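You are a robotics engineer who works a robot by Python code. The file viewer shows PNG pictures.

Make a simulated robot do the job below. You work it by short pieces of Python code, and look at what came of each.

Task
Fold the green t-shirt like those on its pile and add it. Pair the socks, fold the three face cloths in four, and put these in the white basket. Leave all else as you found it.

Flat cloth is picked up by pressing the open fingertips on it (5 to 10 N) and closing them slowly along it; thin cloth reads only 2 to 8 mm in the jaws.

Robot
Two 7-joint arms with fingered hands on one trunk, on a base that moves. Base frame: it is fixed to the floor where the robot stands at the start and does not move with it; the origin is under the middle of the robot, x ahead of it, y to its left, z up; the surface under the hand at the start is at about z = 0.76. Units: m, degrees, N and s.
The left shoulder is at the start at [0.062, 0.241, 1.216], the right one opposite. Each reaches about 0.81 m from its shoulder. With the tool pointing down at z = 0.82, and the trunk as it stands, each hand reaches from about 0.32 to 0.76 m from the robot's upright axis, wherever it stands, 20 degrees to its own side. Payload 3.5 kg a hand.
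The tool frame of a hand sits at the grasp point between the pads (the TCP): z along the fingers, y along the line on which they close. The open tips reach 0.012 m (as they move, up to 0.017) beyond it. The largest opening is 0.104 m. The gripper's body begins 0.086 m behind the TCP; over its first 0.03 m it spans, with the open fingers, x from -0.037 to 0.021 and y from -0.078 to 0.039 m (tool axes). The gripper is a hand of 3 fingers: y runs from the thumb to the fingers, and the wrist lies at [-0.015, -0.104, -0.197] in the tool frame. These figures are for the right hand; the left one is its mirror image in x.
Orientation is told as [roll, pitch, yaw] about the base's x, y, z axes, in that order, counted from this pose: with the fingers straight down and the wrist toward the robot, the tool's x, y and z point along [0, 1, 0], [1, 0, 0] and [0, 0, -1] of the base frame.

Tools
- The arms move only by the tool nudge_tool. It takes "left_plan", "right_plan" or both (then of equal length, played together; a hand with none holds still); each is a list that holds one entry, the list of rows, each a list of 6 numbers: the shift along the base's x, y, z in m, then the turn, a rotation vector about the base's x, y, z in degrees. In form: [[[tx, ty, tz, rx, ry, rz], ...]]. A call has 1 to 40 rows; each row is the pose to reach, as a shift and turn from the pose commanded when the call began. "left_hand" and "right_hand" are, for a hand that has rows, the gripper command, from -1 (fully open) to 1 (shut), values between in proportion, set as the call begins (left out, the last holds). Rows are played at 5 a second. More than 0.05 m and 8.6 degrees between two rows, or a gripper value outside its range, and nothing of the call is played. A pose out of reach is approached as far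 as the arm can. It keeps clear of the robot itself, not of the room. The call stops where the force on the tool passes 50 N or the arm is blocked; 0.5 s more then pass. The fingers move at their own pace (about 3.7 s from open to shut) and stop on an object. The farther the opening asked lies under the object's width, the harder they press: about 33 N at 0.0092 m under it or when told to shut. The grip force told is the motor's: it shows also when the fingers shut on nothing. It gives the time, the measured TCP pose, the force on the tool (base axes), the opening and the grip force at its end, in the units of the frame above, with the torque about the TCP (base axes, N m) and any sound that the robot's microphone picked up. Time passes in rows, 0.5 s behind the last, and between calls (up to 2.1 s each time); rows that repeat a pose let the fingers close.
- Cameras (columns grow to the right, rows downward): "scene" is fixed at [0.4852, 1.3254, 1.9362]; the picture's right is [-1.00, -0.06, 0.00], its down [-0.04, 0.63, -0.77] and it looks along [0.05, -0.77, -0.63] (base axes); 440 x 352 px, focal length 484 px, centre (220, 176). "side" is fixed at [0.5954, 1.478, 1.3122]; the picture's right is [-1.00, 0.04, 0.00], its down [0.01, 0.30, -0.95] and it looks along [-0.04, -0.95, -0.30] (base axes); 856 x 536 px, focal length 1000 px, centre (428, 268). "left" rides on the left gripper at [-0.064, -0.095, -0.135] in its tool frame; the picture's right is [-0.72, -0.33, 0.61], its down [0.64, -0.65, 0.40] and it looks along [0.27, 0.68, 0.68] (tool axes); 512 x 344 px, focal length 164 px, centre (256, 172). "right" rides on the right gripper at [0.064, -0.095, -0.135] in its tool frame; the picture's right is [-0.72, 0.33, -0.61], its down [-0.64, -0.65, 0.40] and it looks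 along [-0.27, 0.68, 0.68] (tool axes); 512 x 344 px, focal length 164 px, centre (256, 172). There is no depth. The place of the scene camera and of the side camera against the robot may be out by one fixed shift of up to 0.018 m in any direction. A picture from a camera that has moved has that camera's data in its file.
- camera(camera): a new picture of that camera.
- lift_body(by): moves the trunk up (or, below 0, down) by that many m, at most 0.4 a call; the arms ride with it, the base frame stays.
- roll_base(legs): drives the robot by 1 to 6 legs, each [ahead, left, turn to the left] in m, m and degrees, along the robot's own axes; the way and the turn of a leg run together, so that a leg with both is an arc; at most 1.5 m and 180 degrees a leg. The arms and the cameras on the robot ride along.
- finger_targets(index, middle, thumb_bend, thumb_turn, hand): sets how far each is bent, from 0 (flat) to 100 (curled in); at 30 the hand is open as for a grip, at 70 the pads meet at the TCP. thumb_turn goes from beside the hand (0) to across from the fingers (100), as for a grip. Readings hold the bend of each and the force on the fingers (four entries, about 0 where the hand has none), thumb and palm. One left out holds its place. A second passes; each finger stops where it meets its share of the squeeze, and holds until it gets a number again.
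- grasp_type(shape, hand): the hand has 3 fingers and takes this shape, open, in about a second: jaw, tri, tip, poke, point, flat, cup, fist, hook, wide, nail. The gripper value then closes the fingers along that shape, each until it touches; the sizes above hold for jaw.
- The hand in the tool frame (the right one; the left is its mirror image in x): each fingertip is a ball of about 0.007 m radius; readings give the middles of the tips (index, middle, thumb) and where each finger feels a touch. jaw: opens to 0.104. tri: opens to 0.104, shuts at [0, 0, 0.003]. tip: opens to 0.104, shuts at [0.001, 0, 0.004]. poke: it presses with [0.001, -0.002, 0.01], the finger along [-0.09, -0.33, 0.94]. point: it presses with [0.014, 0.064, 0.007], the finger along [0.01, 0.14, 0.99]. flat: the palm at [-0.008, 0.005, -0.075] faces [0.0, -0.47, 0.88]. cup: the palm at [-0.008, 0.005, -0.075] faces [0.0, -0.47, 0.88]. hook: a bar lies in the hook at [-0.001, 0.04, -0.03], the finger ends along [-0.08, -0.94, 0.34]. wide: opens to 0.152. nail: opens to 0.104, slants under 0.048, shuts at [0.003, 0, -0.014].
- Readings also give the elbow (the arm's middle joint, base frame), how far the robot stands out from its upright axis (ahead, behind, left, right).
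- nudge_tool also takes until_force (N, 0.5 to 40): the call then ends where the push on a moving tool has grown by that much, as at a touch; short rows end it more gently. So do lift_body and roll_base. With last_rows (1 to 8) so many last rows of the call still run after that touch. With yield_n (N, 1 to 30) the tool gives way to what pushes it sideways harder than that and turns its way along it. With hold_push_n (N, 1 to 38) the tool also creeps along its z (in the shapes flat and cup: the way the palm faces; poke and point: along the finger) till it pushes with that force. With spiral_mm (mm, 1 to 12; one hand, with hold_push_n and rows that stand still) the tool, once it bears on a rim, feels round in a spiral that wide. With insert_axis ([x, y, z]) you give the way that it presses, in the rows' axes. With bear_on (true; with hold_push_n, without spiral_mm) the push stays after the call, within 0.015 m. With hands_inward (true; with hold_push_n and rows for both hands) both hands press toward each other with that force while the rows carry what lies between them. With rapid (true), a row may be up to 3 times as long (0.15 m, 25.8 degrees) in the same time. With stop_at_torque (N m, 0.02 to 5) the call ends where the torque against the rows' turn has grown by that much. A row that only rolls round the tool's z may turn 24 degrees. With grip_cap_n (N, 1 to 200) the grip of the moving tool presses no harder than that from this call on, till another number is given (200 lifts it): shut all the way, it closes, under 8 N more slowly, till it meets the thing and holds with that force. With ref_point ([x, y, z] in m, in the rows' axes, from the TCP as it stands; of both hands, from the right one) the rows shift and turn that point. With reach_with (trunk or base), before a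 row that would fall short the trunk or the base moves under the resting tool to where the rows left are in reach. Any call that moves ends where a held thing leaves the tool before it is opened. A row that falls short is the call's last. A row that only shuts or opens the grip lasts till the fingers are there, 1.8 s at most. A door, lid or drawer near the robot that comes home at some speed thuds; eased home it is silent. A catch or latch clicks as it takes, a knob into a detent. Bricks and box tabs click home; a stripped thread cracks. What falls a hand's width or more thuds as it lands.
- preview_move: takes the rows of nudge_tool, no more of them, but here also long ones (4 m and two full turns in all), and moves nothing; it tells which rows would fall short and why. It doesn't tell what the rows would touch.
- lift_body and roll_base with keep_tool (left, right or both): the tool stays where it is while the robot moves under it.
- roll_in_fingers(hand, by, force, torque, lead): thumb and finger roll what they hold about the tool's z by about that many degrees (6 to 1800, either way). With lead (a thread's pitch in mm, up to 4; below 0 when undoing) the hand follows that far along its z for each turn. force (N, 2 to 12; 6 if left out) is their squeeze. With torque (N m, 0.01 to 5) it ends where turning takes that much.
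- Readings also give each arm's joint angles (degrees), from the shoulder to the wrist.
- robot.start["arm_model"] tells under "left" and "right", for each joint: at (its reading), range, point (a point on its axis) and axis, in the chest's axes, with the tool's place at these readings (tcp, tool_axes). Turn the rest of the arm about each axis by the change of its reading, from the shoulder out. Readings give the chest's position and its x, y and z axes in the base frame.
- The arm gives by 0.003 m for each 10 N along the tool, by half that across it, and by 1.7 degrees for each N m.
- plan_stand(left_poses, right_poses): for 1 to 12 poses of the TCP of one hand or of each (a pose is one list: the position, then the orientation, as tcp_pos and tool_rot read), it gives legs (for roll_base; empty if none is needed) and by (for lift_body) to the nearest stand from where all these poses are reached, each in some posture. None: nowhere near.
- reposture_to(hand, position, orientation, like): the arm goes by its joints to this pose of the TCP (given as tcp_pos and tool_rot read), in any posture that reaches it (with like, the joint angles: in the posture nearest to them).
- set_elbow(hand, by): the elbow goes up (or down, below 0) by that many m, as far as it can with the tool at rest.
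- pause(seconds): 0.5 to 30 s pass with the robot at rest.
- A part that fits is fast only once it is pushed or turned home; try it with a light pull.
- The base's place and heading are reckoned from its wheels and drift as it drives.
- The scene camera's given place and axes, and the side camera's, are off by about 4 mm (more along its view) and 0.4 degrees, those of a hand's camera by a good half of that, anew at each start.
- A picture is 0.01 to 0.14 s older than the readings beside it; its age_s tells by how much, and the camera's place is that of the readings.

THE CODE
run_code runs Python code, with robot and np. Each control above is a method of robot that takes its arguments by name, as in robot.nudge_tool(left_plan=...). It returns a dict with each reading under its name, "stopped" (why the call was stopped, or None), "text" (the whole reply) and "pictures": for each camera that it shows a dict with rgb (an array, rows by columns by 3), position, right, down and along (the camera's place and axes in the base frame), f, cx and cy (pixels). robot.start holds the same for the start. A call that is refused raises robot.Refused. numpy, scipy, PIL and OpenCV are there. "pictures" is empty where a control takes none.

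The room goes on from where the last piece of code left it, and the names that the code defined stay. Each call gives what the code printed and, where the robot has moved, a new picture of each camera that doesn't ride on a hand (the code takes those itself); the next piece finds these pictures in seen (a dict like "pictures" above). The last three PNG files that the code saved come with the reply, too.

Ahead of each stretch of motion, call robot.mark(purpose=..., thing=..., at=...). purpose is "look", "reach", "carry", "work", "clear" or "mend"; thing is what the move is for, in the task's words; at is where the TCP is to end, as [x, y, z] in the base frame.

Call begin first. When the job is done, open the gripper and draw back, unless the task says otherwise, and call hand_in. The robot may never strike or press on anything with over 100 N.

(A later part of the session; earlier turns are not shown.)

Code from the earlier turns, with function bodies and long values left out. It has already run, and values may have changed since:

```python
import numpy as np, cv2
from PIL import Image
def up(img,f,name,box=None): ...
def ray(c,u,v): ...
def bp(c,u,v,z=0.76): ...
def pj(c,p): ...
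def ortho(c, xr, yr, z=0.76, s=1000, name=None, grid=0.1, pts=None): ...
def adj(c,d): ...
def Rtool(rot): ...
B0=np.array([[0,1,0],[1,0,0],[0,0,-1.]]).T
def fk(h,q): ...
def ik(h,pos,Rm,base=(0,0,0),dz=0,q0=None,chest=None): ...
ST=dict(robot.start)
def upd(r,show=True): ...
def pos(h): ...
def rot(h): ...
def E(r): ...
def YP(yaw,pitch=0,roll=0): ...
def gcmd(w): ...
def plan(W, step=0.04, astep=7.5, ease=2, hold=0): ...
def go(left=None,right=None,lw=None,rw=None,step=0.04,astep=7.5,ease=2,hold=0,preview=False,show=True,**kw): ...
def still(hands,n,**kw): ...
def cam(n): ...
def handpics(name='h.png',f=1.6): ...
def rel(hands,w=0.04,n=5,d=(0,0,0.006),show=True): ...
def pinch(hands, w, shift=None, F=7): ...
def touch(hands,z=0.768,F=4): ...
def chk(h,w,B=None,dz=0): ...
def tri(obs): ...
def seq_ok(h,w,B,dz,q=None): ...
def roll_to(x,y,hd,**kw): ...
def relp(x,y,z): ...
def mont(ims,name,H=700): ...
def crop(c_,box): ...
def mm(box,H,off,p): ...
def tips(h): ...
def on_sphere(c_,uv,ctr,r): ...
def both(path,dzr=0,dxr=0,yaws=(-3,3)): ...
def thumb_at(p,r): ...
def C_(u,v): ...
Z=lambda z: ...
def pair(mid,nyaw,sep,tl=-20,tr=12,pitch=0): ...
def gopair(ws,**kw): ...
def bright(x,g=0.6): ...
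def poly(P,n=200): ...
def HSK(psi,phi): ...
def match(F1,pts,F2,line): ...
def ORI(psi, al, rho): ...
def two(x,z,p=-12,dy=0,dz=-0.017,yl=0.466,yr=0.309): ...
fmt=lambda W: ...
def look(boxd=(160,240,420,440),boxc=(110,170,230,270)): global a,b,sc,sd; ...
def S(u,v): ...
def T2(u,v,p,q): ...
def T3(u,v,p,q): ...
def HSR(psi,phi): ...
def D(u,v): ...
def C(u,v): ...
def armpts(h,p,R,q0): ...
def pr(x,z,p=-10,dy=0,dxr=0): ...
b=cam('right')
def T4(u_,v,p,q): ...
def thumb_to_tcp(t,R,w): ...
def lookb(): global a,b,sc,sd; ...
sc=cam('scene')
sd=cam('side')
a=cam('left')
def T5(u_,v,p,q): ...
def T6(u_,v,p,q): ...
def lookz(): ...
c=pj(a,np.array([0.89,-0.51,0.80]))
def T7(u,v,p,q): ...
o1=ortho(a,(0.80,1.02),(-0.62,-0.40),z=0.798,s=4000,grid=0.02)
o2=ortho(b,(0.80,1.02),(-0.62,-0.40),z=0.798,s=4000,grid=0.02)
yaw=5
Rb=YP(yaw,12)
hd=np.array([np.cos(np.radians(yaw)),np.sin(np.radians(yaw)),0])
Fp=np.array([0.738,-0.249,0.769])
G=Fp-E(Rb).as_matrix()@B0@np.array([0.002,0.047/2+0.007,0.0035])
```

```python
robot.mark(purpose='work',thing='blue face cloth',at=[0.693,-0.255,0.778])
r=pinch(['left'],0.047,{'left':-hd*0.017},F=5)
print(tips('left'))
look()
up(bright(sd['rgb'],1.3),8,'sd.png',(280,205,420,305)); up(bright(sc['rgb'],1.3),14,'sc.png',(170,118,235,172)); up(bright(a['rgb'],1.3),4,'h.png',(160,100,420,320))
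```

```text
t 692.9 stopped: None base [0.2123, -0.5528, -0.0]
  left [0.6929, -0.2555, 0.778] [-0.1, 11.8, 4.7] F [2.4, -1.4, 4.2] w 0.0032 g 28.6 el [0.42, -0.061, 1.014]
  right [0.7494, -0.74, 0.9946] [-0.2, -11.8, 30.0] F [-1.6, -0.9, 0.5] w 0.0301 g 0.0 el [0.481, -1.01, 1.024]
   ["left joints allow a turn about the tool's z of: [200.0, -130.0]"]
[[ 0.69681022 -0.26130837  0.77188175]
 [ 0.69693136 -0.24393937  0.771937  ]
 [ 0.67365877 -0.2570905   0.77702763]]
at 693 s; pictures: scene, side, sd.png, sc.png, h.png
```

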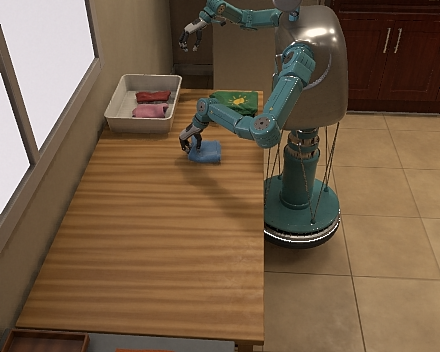

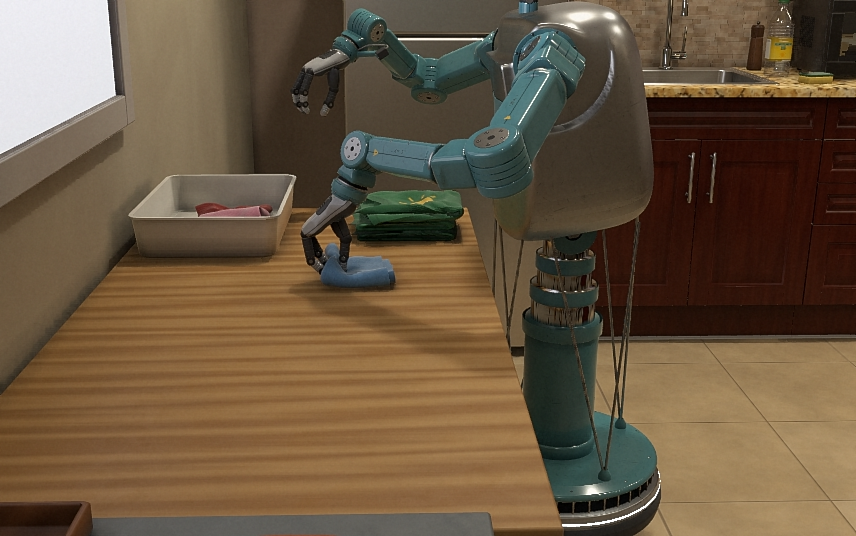

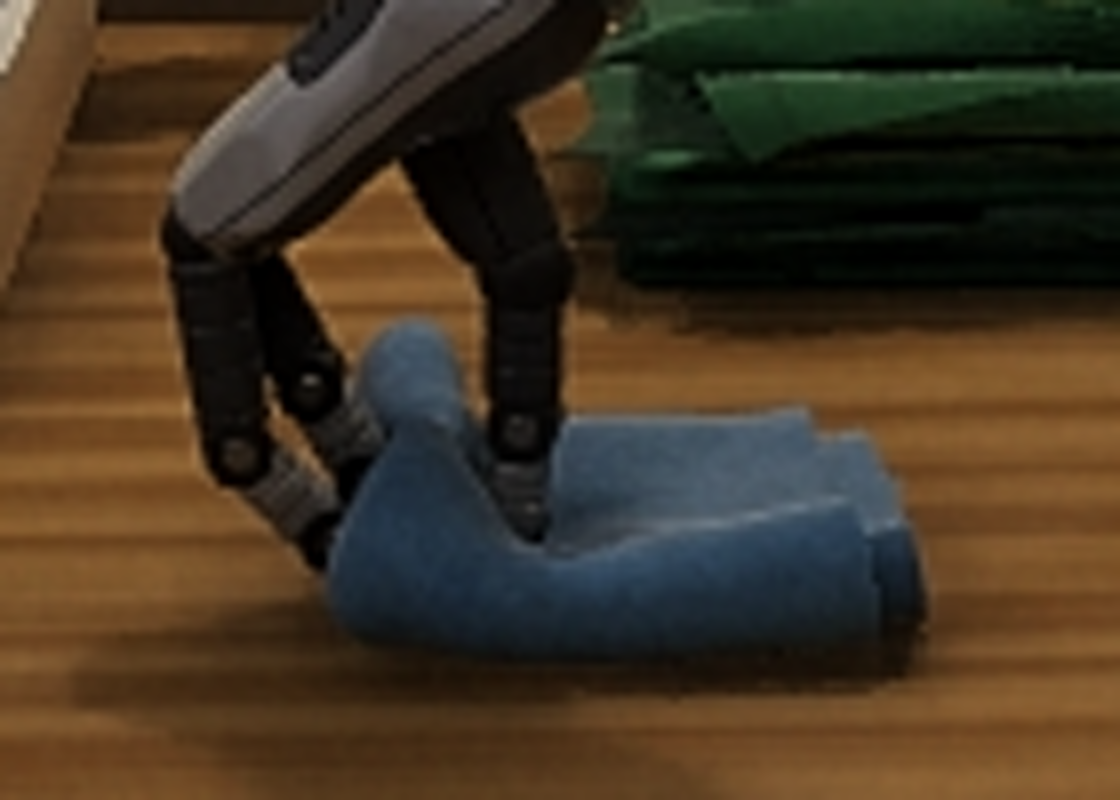

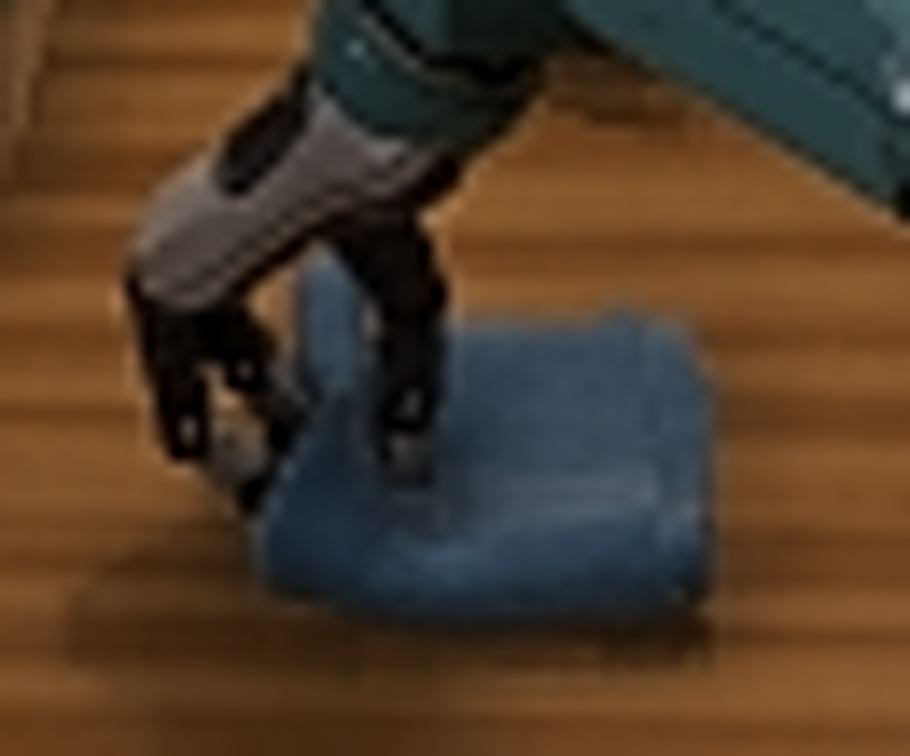

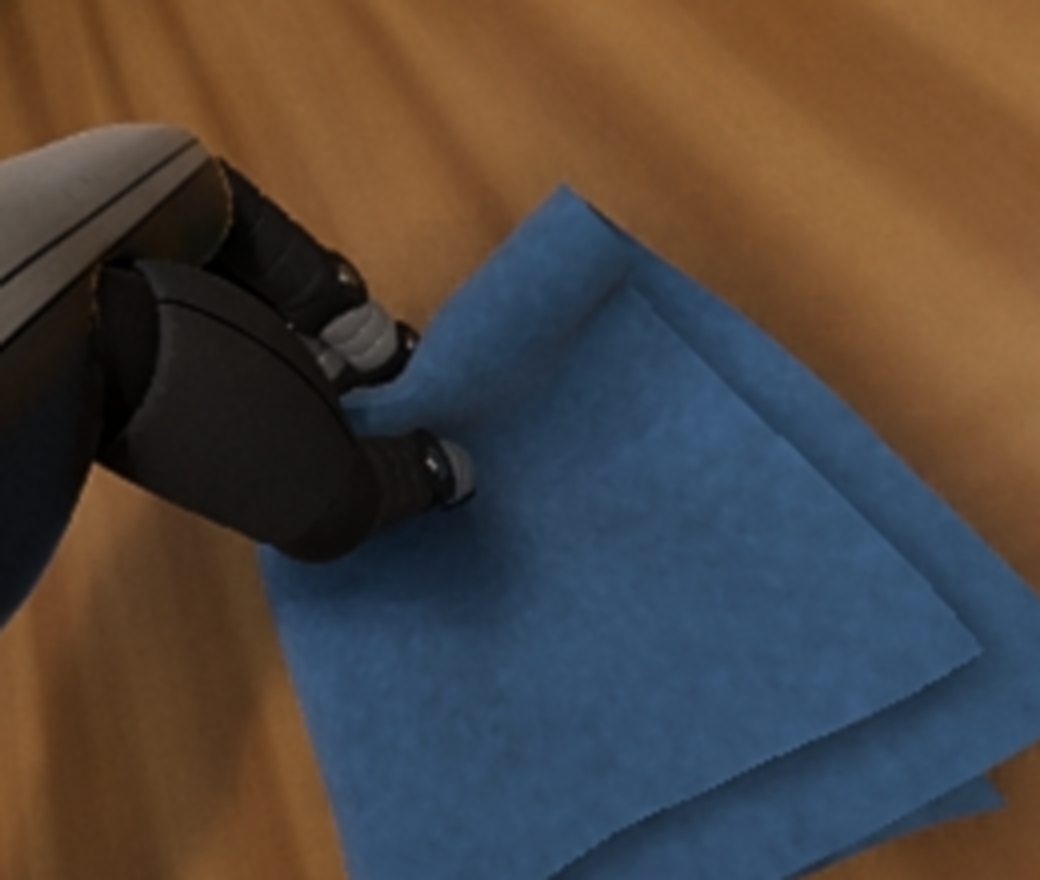

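```python
robot.mark(purpose='carry',thing='blue face cloth',at=[0.688,-0.257,0.85])
r=go(left=[((0.691,-0.256,0.805),YP(5,9)),((0.688,-0.257,0.85),YP(4,2))],step=0.012,astep=3,ease=1)
look()
up(bright(sd['rgb'],1.3),7,'sd.png',(280,175,430,305)); up(bright(sc['rgb'],1.3),14,'sc.png',(170,105,235,172)); up(bright(a['rgb'],1.3),4,'h.png',(160,100,420,320))
```

```text
t 695.2 stopped: None base [0.2123, -0.5528, -0.0]
  left [0.6871, -0.2566, 0.8481] [0.0, 2.2, 4.3] F [0.6, -0.3, -0.2] w 0.0 g 32.9 el [0.401, -0.041, 1.043]
  right [0.7496, -0.7398, 0.9945] [-0.2, -11.7, 30.0] F [-1.4, -1.2, 0.7] w 0.0301 g 0.1 el [0.481, -1.01, 1.024]
   ["left joints allow a turn about the tool's z of: [220.0, -110.0]"]
at 695 s; pictures: scene, side, sd.png, sc.png, h.png
```

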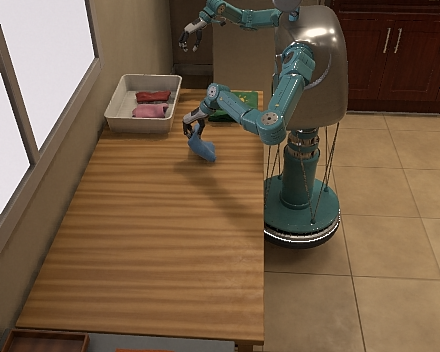

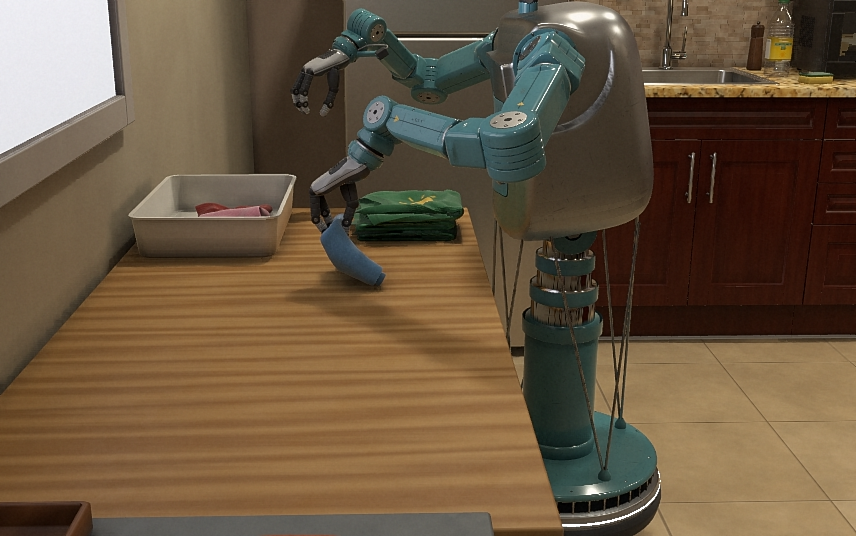

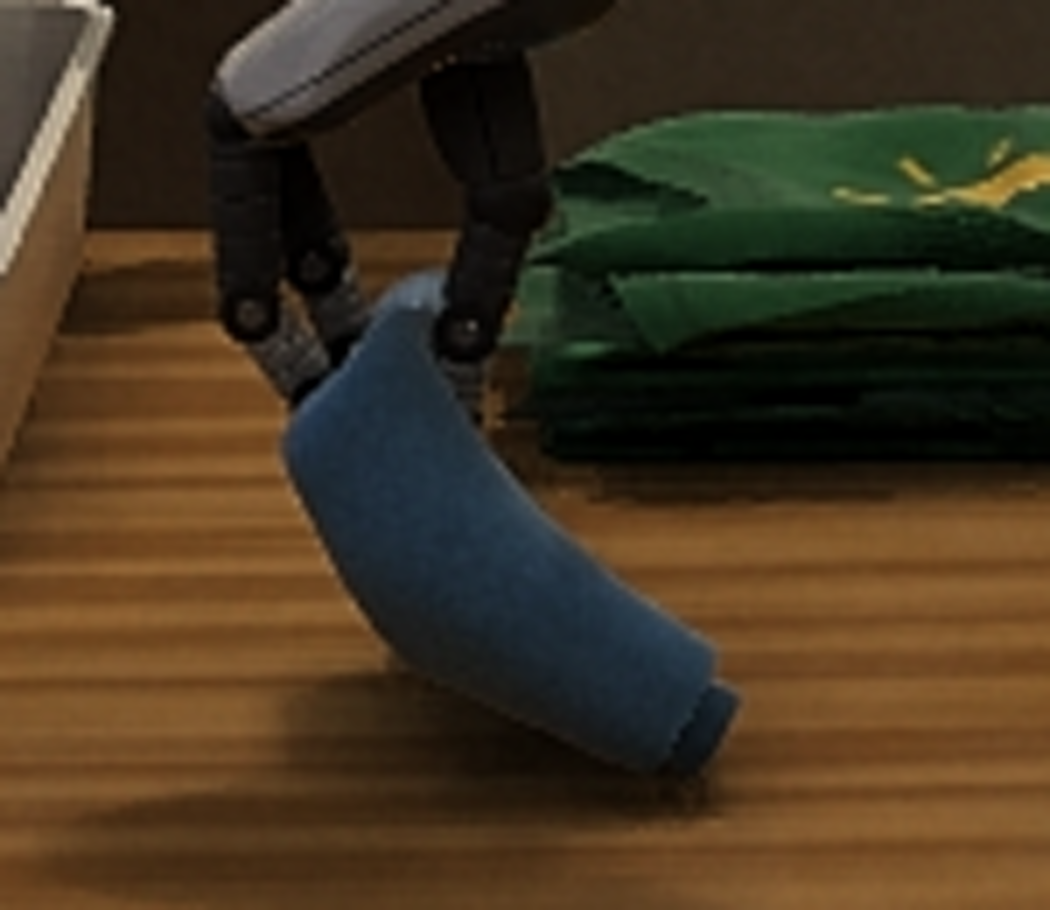

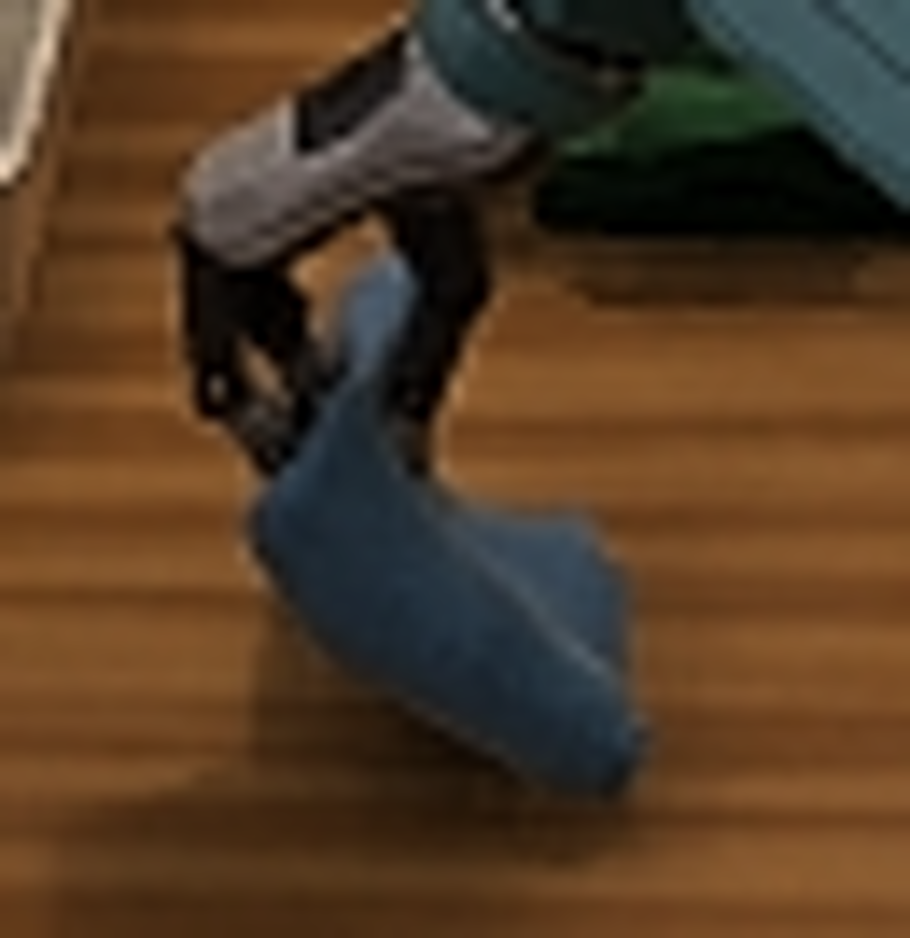

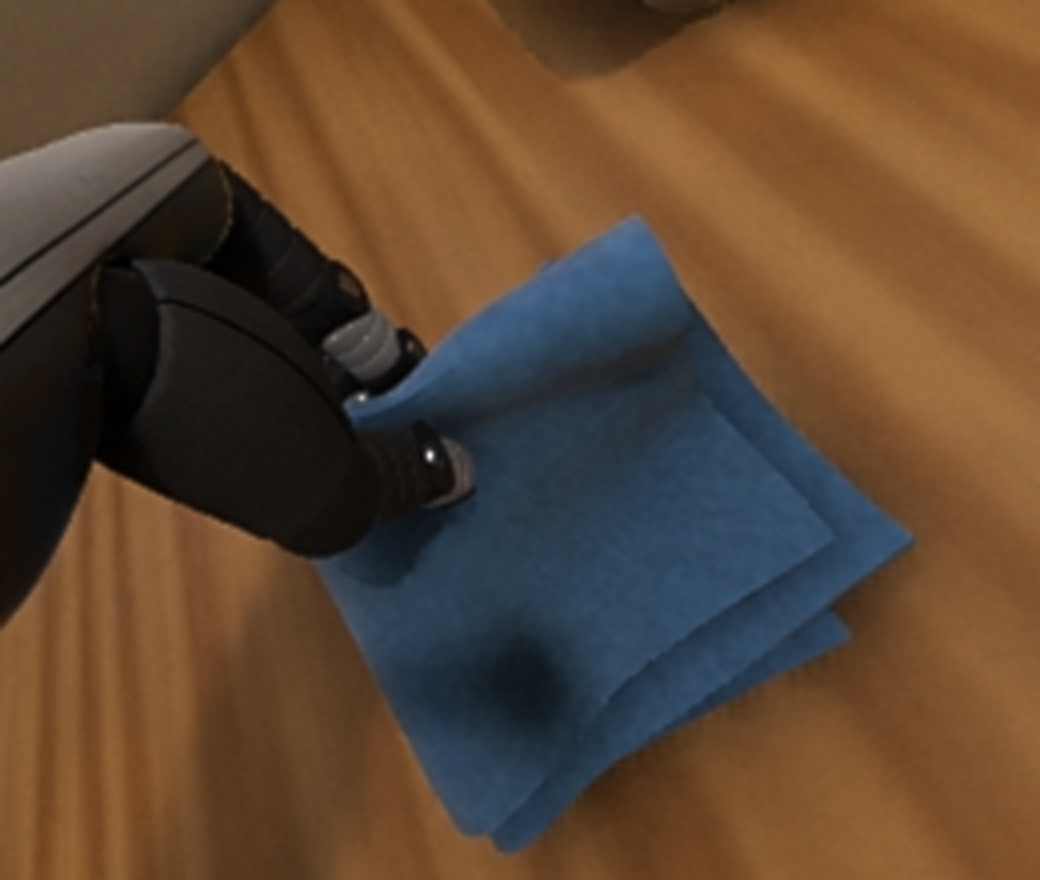

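```python
cb=pj(b,np.array([0.68,-0.28,0.81])); print(cb,b['position'])
up(bright(b['rgb'],1.5),2,'sc.png',(0,0,512,344))
x0=max(0,int(cb[0])-50); y0=max(0,int(cb[1])-50)
up(bright(b['rgb'],1.8),9,'h.png',(x0,y0,x0+100,y0+100))
print(ST.get('text','')[-900:] if isinstance(ST,dict) else '')
print(r['text'])
```

```text
[26.1018573 35.5967998] [ 0.6129 -0.744   1.1077]
.0, -50.9, 128.0, 41.1, -75.0, 60.9]
left_elbow: [0.401, -0.041, 1.043]
right_tcp_pos: [0.7496, -0.7398, 0.9945]
right_tool_rot: [-0.2, -11.7, 30.0]
right_contact_force: [-1.4, -1.2, 0.7]
right_ft_torque: [0.08, -0.14, 0.0]
right_gripper_width: 0.0301
right_gripper_force: 0.1
right_shape: jaw
right_bend: [58.0, 58.0, 59.0, 100.0]
right_finger forces: [0.0, 0.0, 0.0, 0.1, 0.0, 0.0]
right_fingertips: [[0.0058, 0.0224, 0.0035], [-0.0114, 0.0225, 0.0036], [0.0004, -0.0237, 0.004]]
right_joint angles: [63.0, 49.0, -35.6, 121.2, 58.7, -77.5, 23.7]
right_elbow: [0.481, -1.01, 1.024]
left joints allow a turn about the tool's z of: [220.0, -110.0]
trunk travel left (down, up): [-0.233, 0.522]
robot x, y, heading: [0.2123, -0.5528, -0.0]
stands out: [0.59, 0.24, 0.58, 0.53]
chest position: [0.2819, -0.5529, 1.1385]
chest axes: [[0.9822, -0.002, -0.188], [0.002, 1.0, 0.0], [0.188, -0.0004, 0.9822]]
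clock: 695.2
left_tcp_pos: [0.6871, -0.2566, 0.8481]
left_tool_rot: [0.0, 2.2, 4.3]
left_contact_force: [0.6, -0.3, -0.2]
left_ft_torque: [0.07, 0.09, -0.03]
left_gripper_width: 0.0
left_gripper_force: 32.9
left_shape: jaw
left_bend: [70.0, 71.0, 64.0, 100.0]
left_finger forces: [0.0, 0.1, 0.0, 0.1, 0.0, 0.0]
left_fingertips: [[-0.006, 0.0024, 0.0037], [0.0101, 0.0034, 0.0037], [0.0, -0.0156, 0.0031]]
left_joint angles: [50.3, 68.0, -50.9, 128.0, 41.1, -75.0, 60.9]
left_elbow: [0.401, -0.041, 1.043]
right_tcp_pos: [0.7496, -0.7398, 0.9945]
right_tool_rot: [-0.2, -11.7, 30.0]
right_contact_force: [-1.4, -1.2, 0.7]
right_ft_torque: [0.08, -0.14, 0.0]
right_gripper_width: 0.0301
right_gripper_force: 0.1
right_shape: jaw
right_bend: [58.0, 58.0, 59.0, 100.0]
right_finger forces: [0.0, 0.0, 0.0, 0.1, 0.0, 0.0]
right_fingertips: [[0.0058, 0.0224, 0.0035], [-0.0114, 0.0225, 0.0036], [0.0004, -0.0237, 0.004]]
right_joint angles: [63.0, 49.0, -35.6, 121.2, 58.7, -77.5, 23.7]
right_elbow: [0.481, -1.01, 1.024]
left joints allow a turn about the tool's z of: [220.0, -110.0]
trunk travel left (down, up): [-0.233, 0.522]
robot x, y, heading: [0.2123, -0.5528, -0.0]
stands out: [0.59, 0.24, 0.58, 0.53]
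chest position: [0.2819, -0.5529, 1.1385]
chest axes: [[0.9822, -0.002, -0.188], [0.002, 1.0, 0.0], [0.188, -0.0004, 0.9822]]
at 695 s; pictures: sc.png, h.png
```

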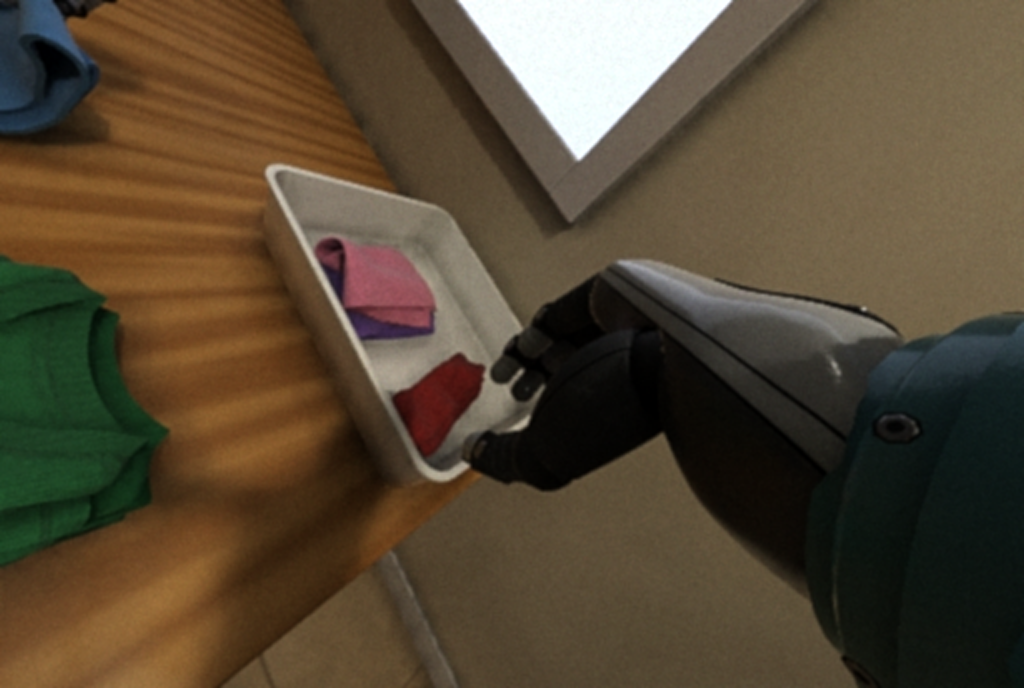

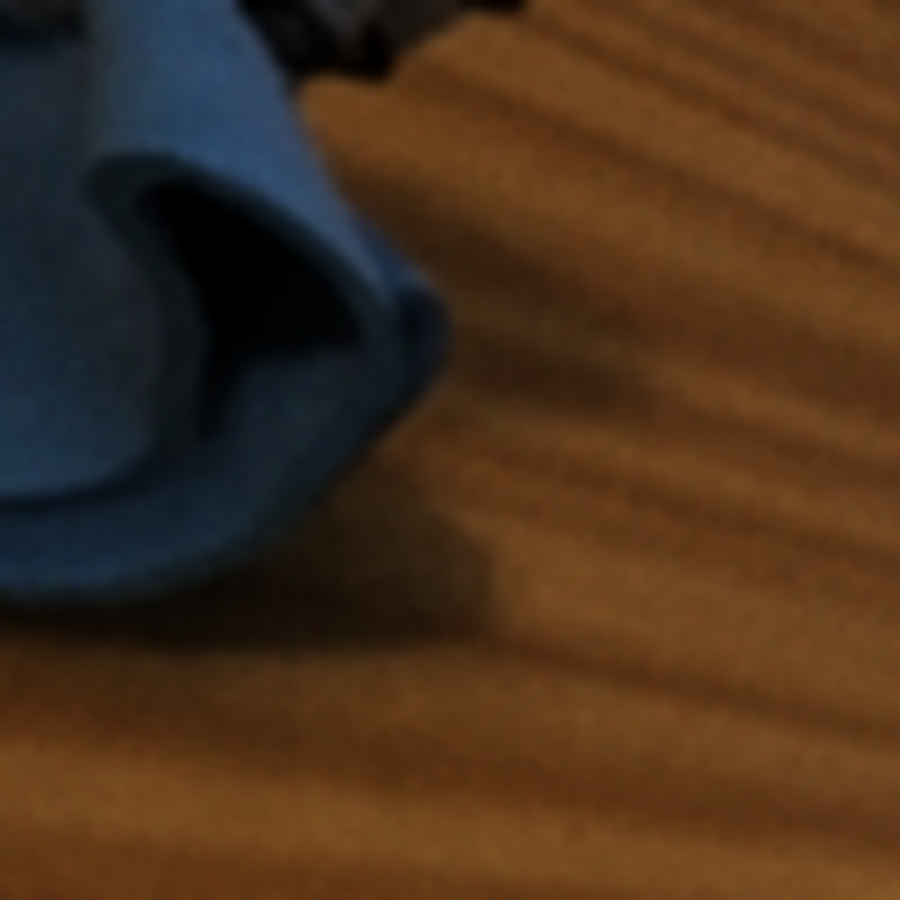

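```python
robot.mark(purpose='carry',thing='blue face cloth',at=[0.70,-0.275,0.96])
r=go(left=[((0.680,-0.258,0.895),YP(3,-8)),((0.70,-0.275,0.96),YP(2,-24))],step=0.015,astep=3.5,ease=1)
look()
up(bright(sd['rgb'],1.3),6,'sd.png',(270,115,430,295)); up(bright(sc['rgb'],1.3),12,'sc.png',(160,85,235,172)); 
cb=pj(b,np.array([0.70,-0.29,0.89])); print(cb)
up(bright(a['rgb'],1.3),4,'h.png',(160,100,420,320))
```

```text
t 697.1 stopped: None base [0.2123, -0.5528, -0.0]
  left [0.6955, -0.2697, 0.9465] [0.3, -20.4, 1.9] F [1.1, -0.3, -0.6] w 0.0 g 33.1 el [0.378, -0.026, 1.072]
  right [0.7495, -0.7398, 0.9945] [-0.2, -11.7, 30.0] F [-1.4, -1.1, 0.4] w 0.0301 g 0.0 el [0.481, -1.01, 1.024]
   ['left hand out of reach, approached as far as the arm can: row 8 (row 8: joint 4 at its end (1 is at the shoulder); short by 0.007 m and 2.0 degrees)', "left joints allow a turn about the tool's z of: [250.0, 0.0]"]
[45.88813272 -1.30929166]
at 698 s; pictures: scene, side, sd.png, sc.png, h.png
```

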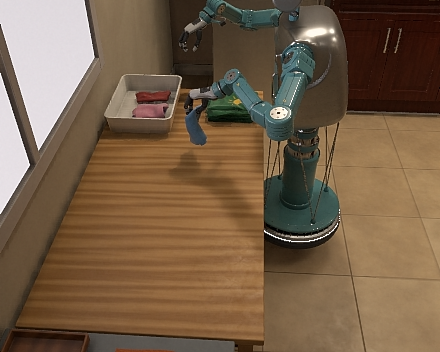

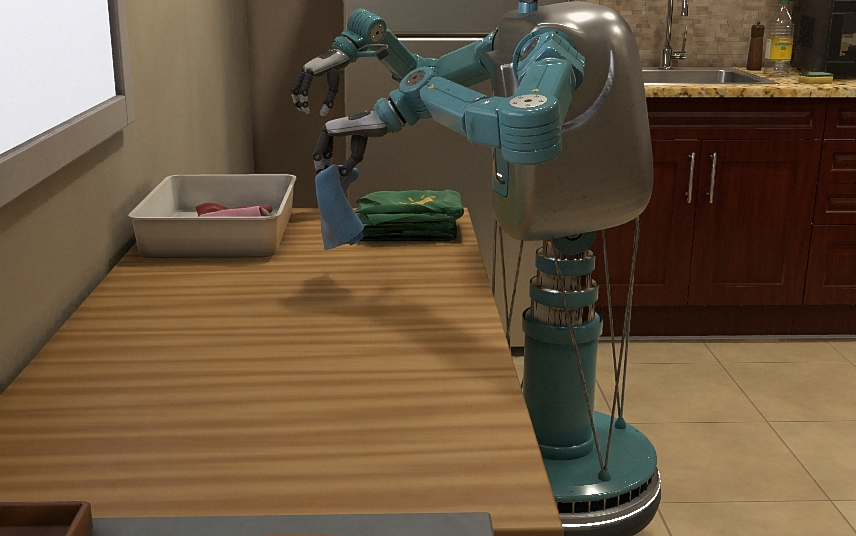

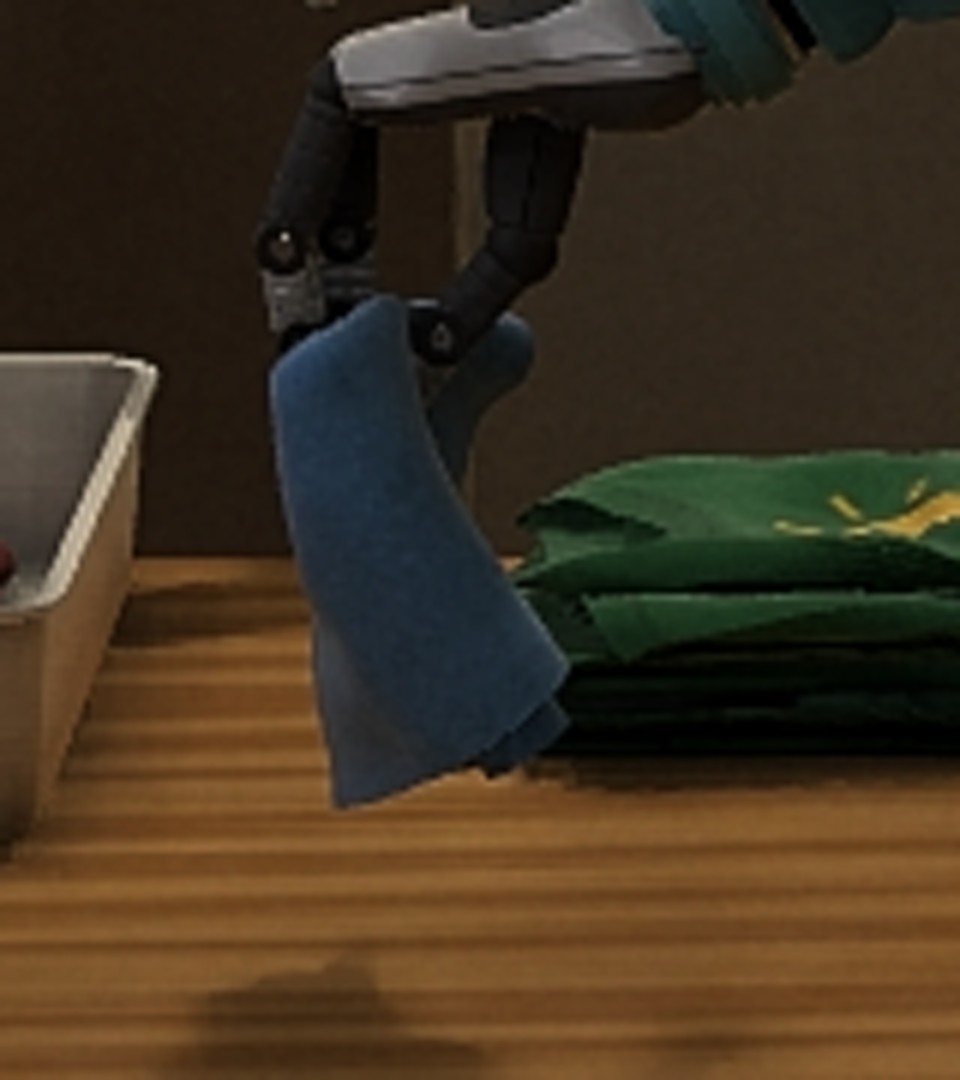

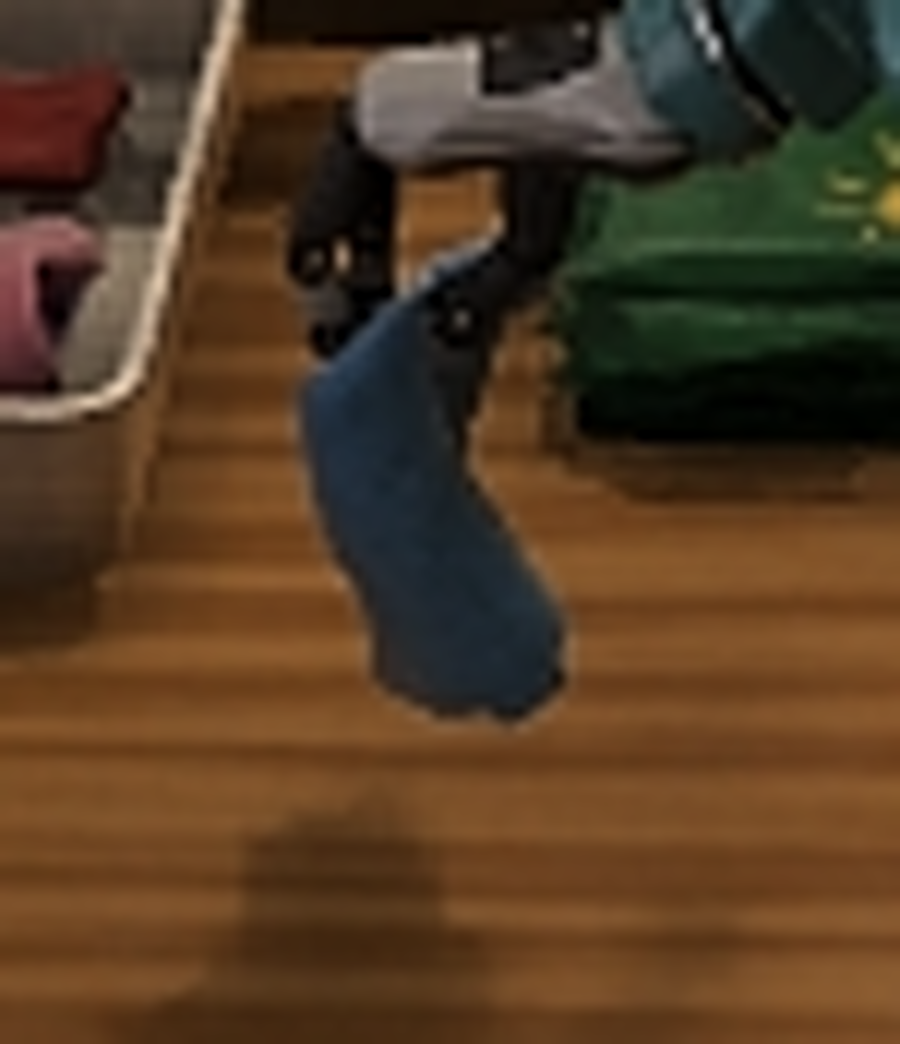

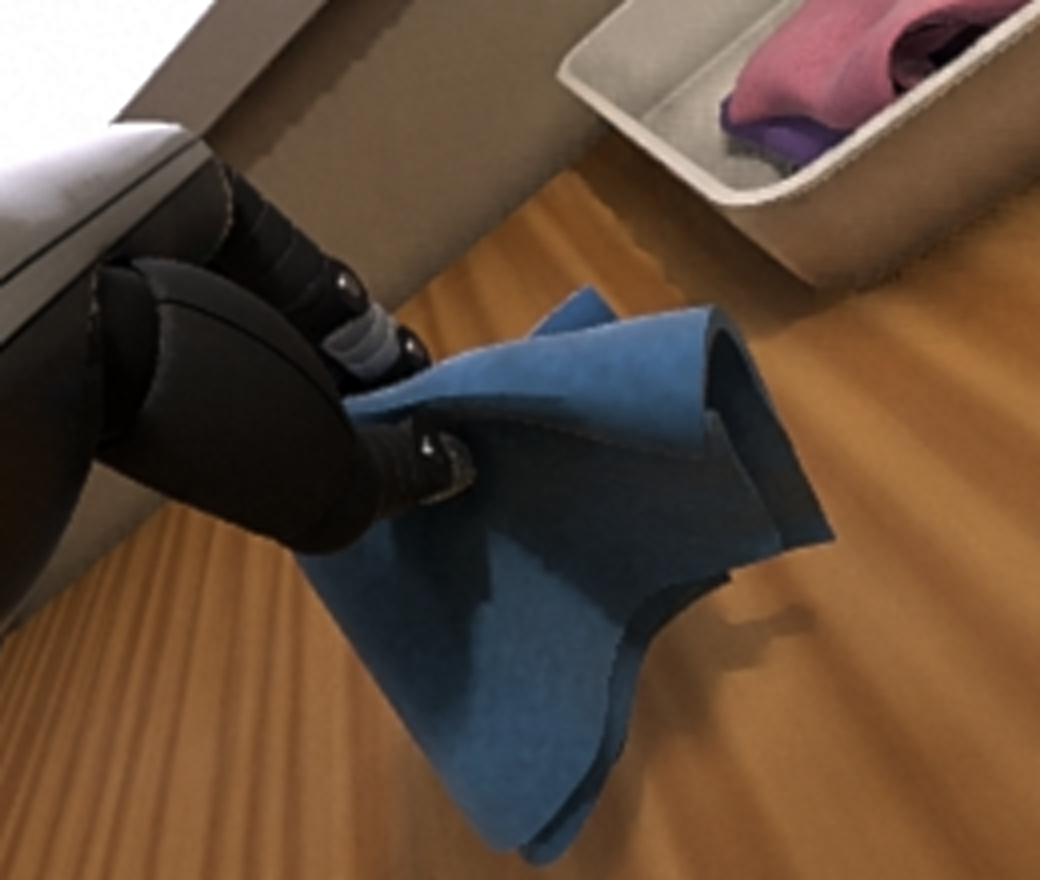

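```python
W=[((0.765,-0.32,1.005),YP(2,-26)),((0.86,-0.42,1.025),YP(2,-34)),((0.955,-0.505,1.015),YP(3,-43)),((0.997,-0.525,0.975),YP(3,-48))]
go(left=W,step=0.022,astep=3,ease=3,preview=True)
```

```text
23 rows every row is in reach
left fingertips at the last pose, as now bent (base frame): [[1.002, -0.53, 0.974], [1.002, -0.514, 0.974], [0.989, -0.525, 0.961]]
at 699 s; pictures: scene, side
```

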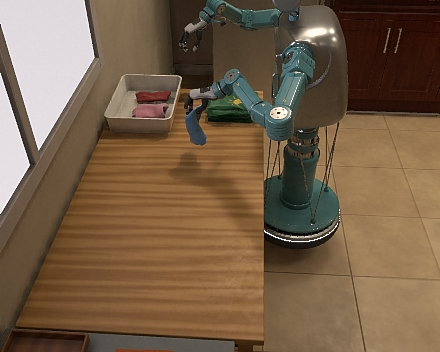

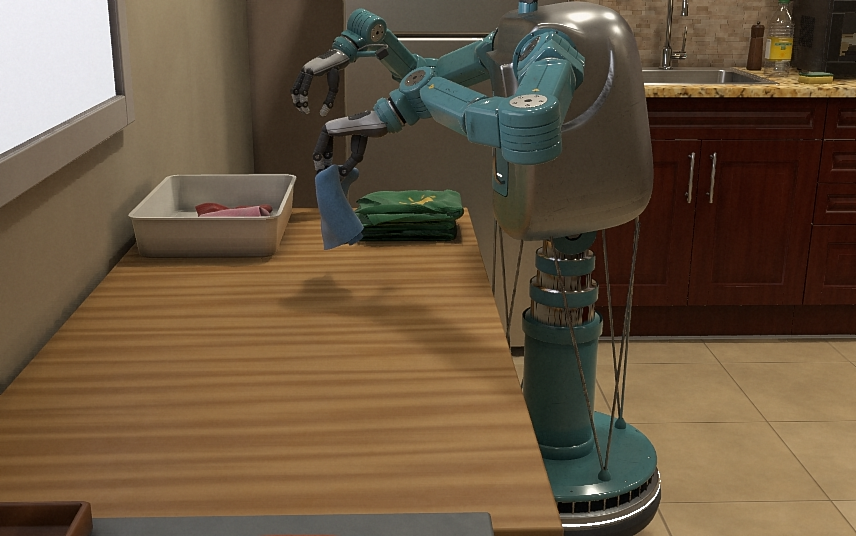

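```python
robot.mark(purpose='carry',thing='blue face cloth',at=[0.997,-0.525,0.975])
r=go(left=W,step=0.022,astep=3,ease=3)
def lookc():
    global sc,sd,a,b
    sc=cam('scene'); sd=cam('side'); a,b=handpics()
    up(bright(sd['rgb'],1.3),5,'sd.png',(115,70,315,265)); up(bright(sc['rgb'],1.3),10,'sc.png',(98,40,198,140))
    A=cv2.resize(bright(a['rgb'],1.4)[130:330,210:420],None,fx=4.5,fy=4.5,interpolation=cv2.INTER_CUBIC); Bq=cv2.resize(bright(b['rgb'],1.7)[80:180,145:275],None,fx=9,fy=9,interpolation=cv2.INTER_CUBIC)
    Image.fromarray(np.concatenate([A,Bq],1)).save('h.png')
def T8(u,v,p,q): return tri([(a,(210+u/4.5,130+v/4.5)),(b,(145+(p-945)/9,80+q/9))])
lookc()
```

```text
t 703.9 stopped: None base [0.2123, -0.5528, -0.0]
  left [0.9964, -0.5245, 0.9742] [-0.5, -48.0, 3.4] F [1.8, 0.7, -0.4] w 0.0 g 32.8 el [0.581, -0.323, 1.018]
  right [0.7495, -0.7398, 0.9946] [-0.2, -11.7, 30.0] F [-1.2, -1.0, 0.9] w 0.0301 g 0.0 el [0.481, -1.01, 1.024]
   ["left joints allow a turn about the tool's z of: [60.0, -40.0]"]
at 704 s; pictures: scene, side, sd.png, sc.png
```

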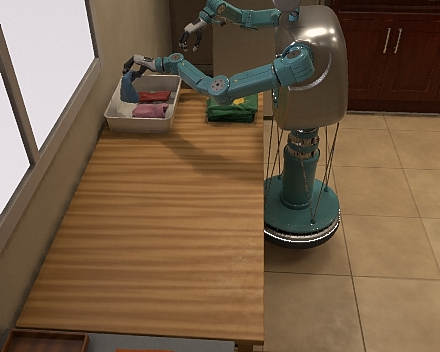

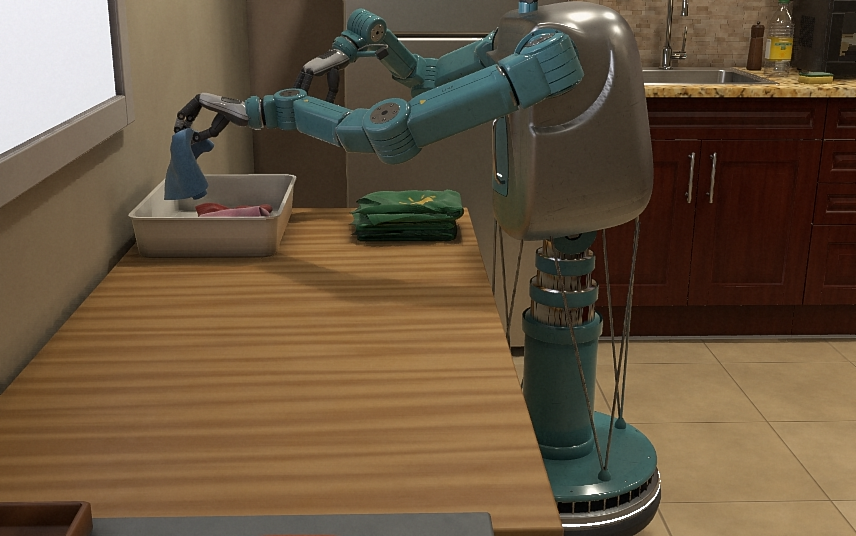

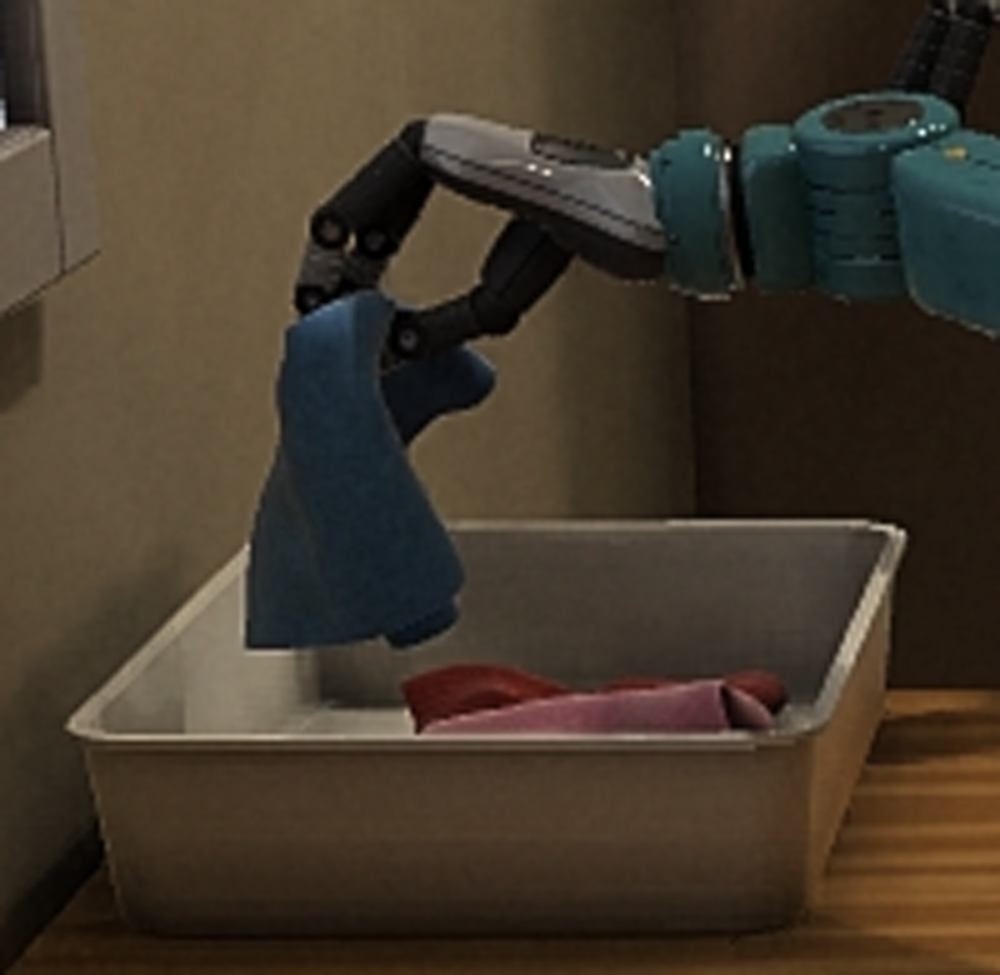

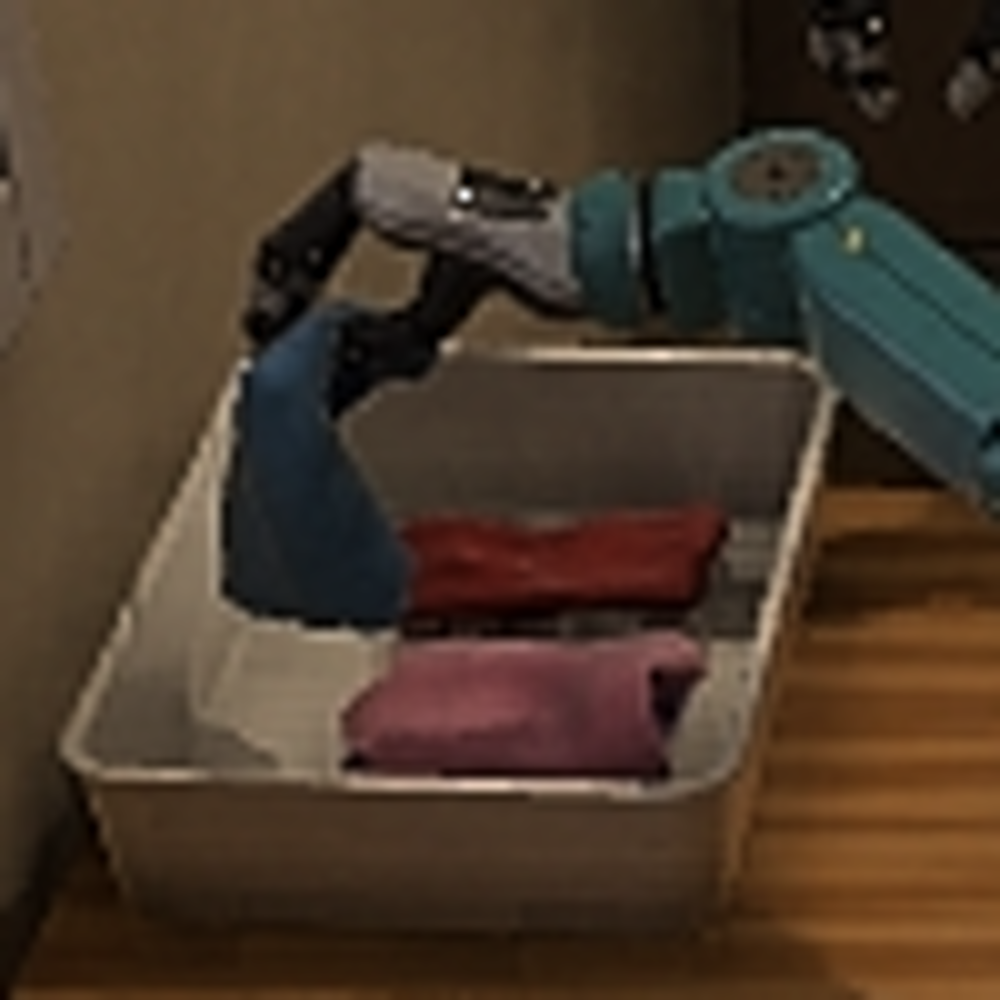

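```python
A=cv2.resize(bright(a['rgb'],1.4)[130:330,210:420],None,fx=4.5,fy=4.5,interpolation=cv2.INTER_CUBIC); Bq=cv2.resize(bright(b['rgb'],1.7)[80:180,145:275],None,fx=9,fy=9,interpolation=cv2.INTER_CUBIC)
print(A.shape,Bq.shape)
Image.fromarray(np.concatenate([A,Bq],1)).save('h2.png')
```

```text
(900, 945, 3) (900, 1170, 3)
at 704 s; pictures: none, as the robot has not moved
```

View h2.png

```text
The path h2.png is not an absolute path, it should start with `/`. Maybe you meant /h2.png?
```

```python
import os; print(os.getcwd(),os.listdir('.'))
Image.fromarray(A).save('ha.png'); Image.fromarray(Bq).save('hb.png')
```

```text
/workdir/runs/start0 ['o3.png', 'now.json', '.link', 'r.png', 'sd.png', 'm0.png', '.new', 'pile.png', 'hem.png', 'a.png', 'g.png', 'tips.png', '.mark', 'h0.png', 'c.png', 's.png', 'h.png', 'scene.png', 'sc.png', 'p.png', '.shown', 'h2.png', 'o1.png', 'l.png', 'k.png', 'printed.txt', 'o2.png', 'pics', 'r0.png', 'o.png', 'm.png', 'b.png']
at 704 s; pictures: ha.png, hb.png
```

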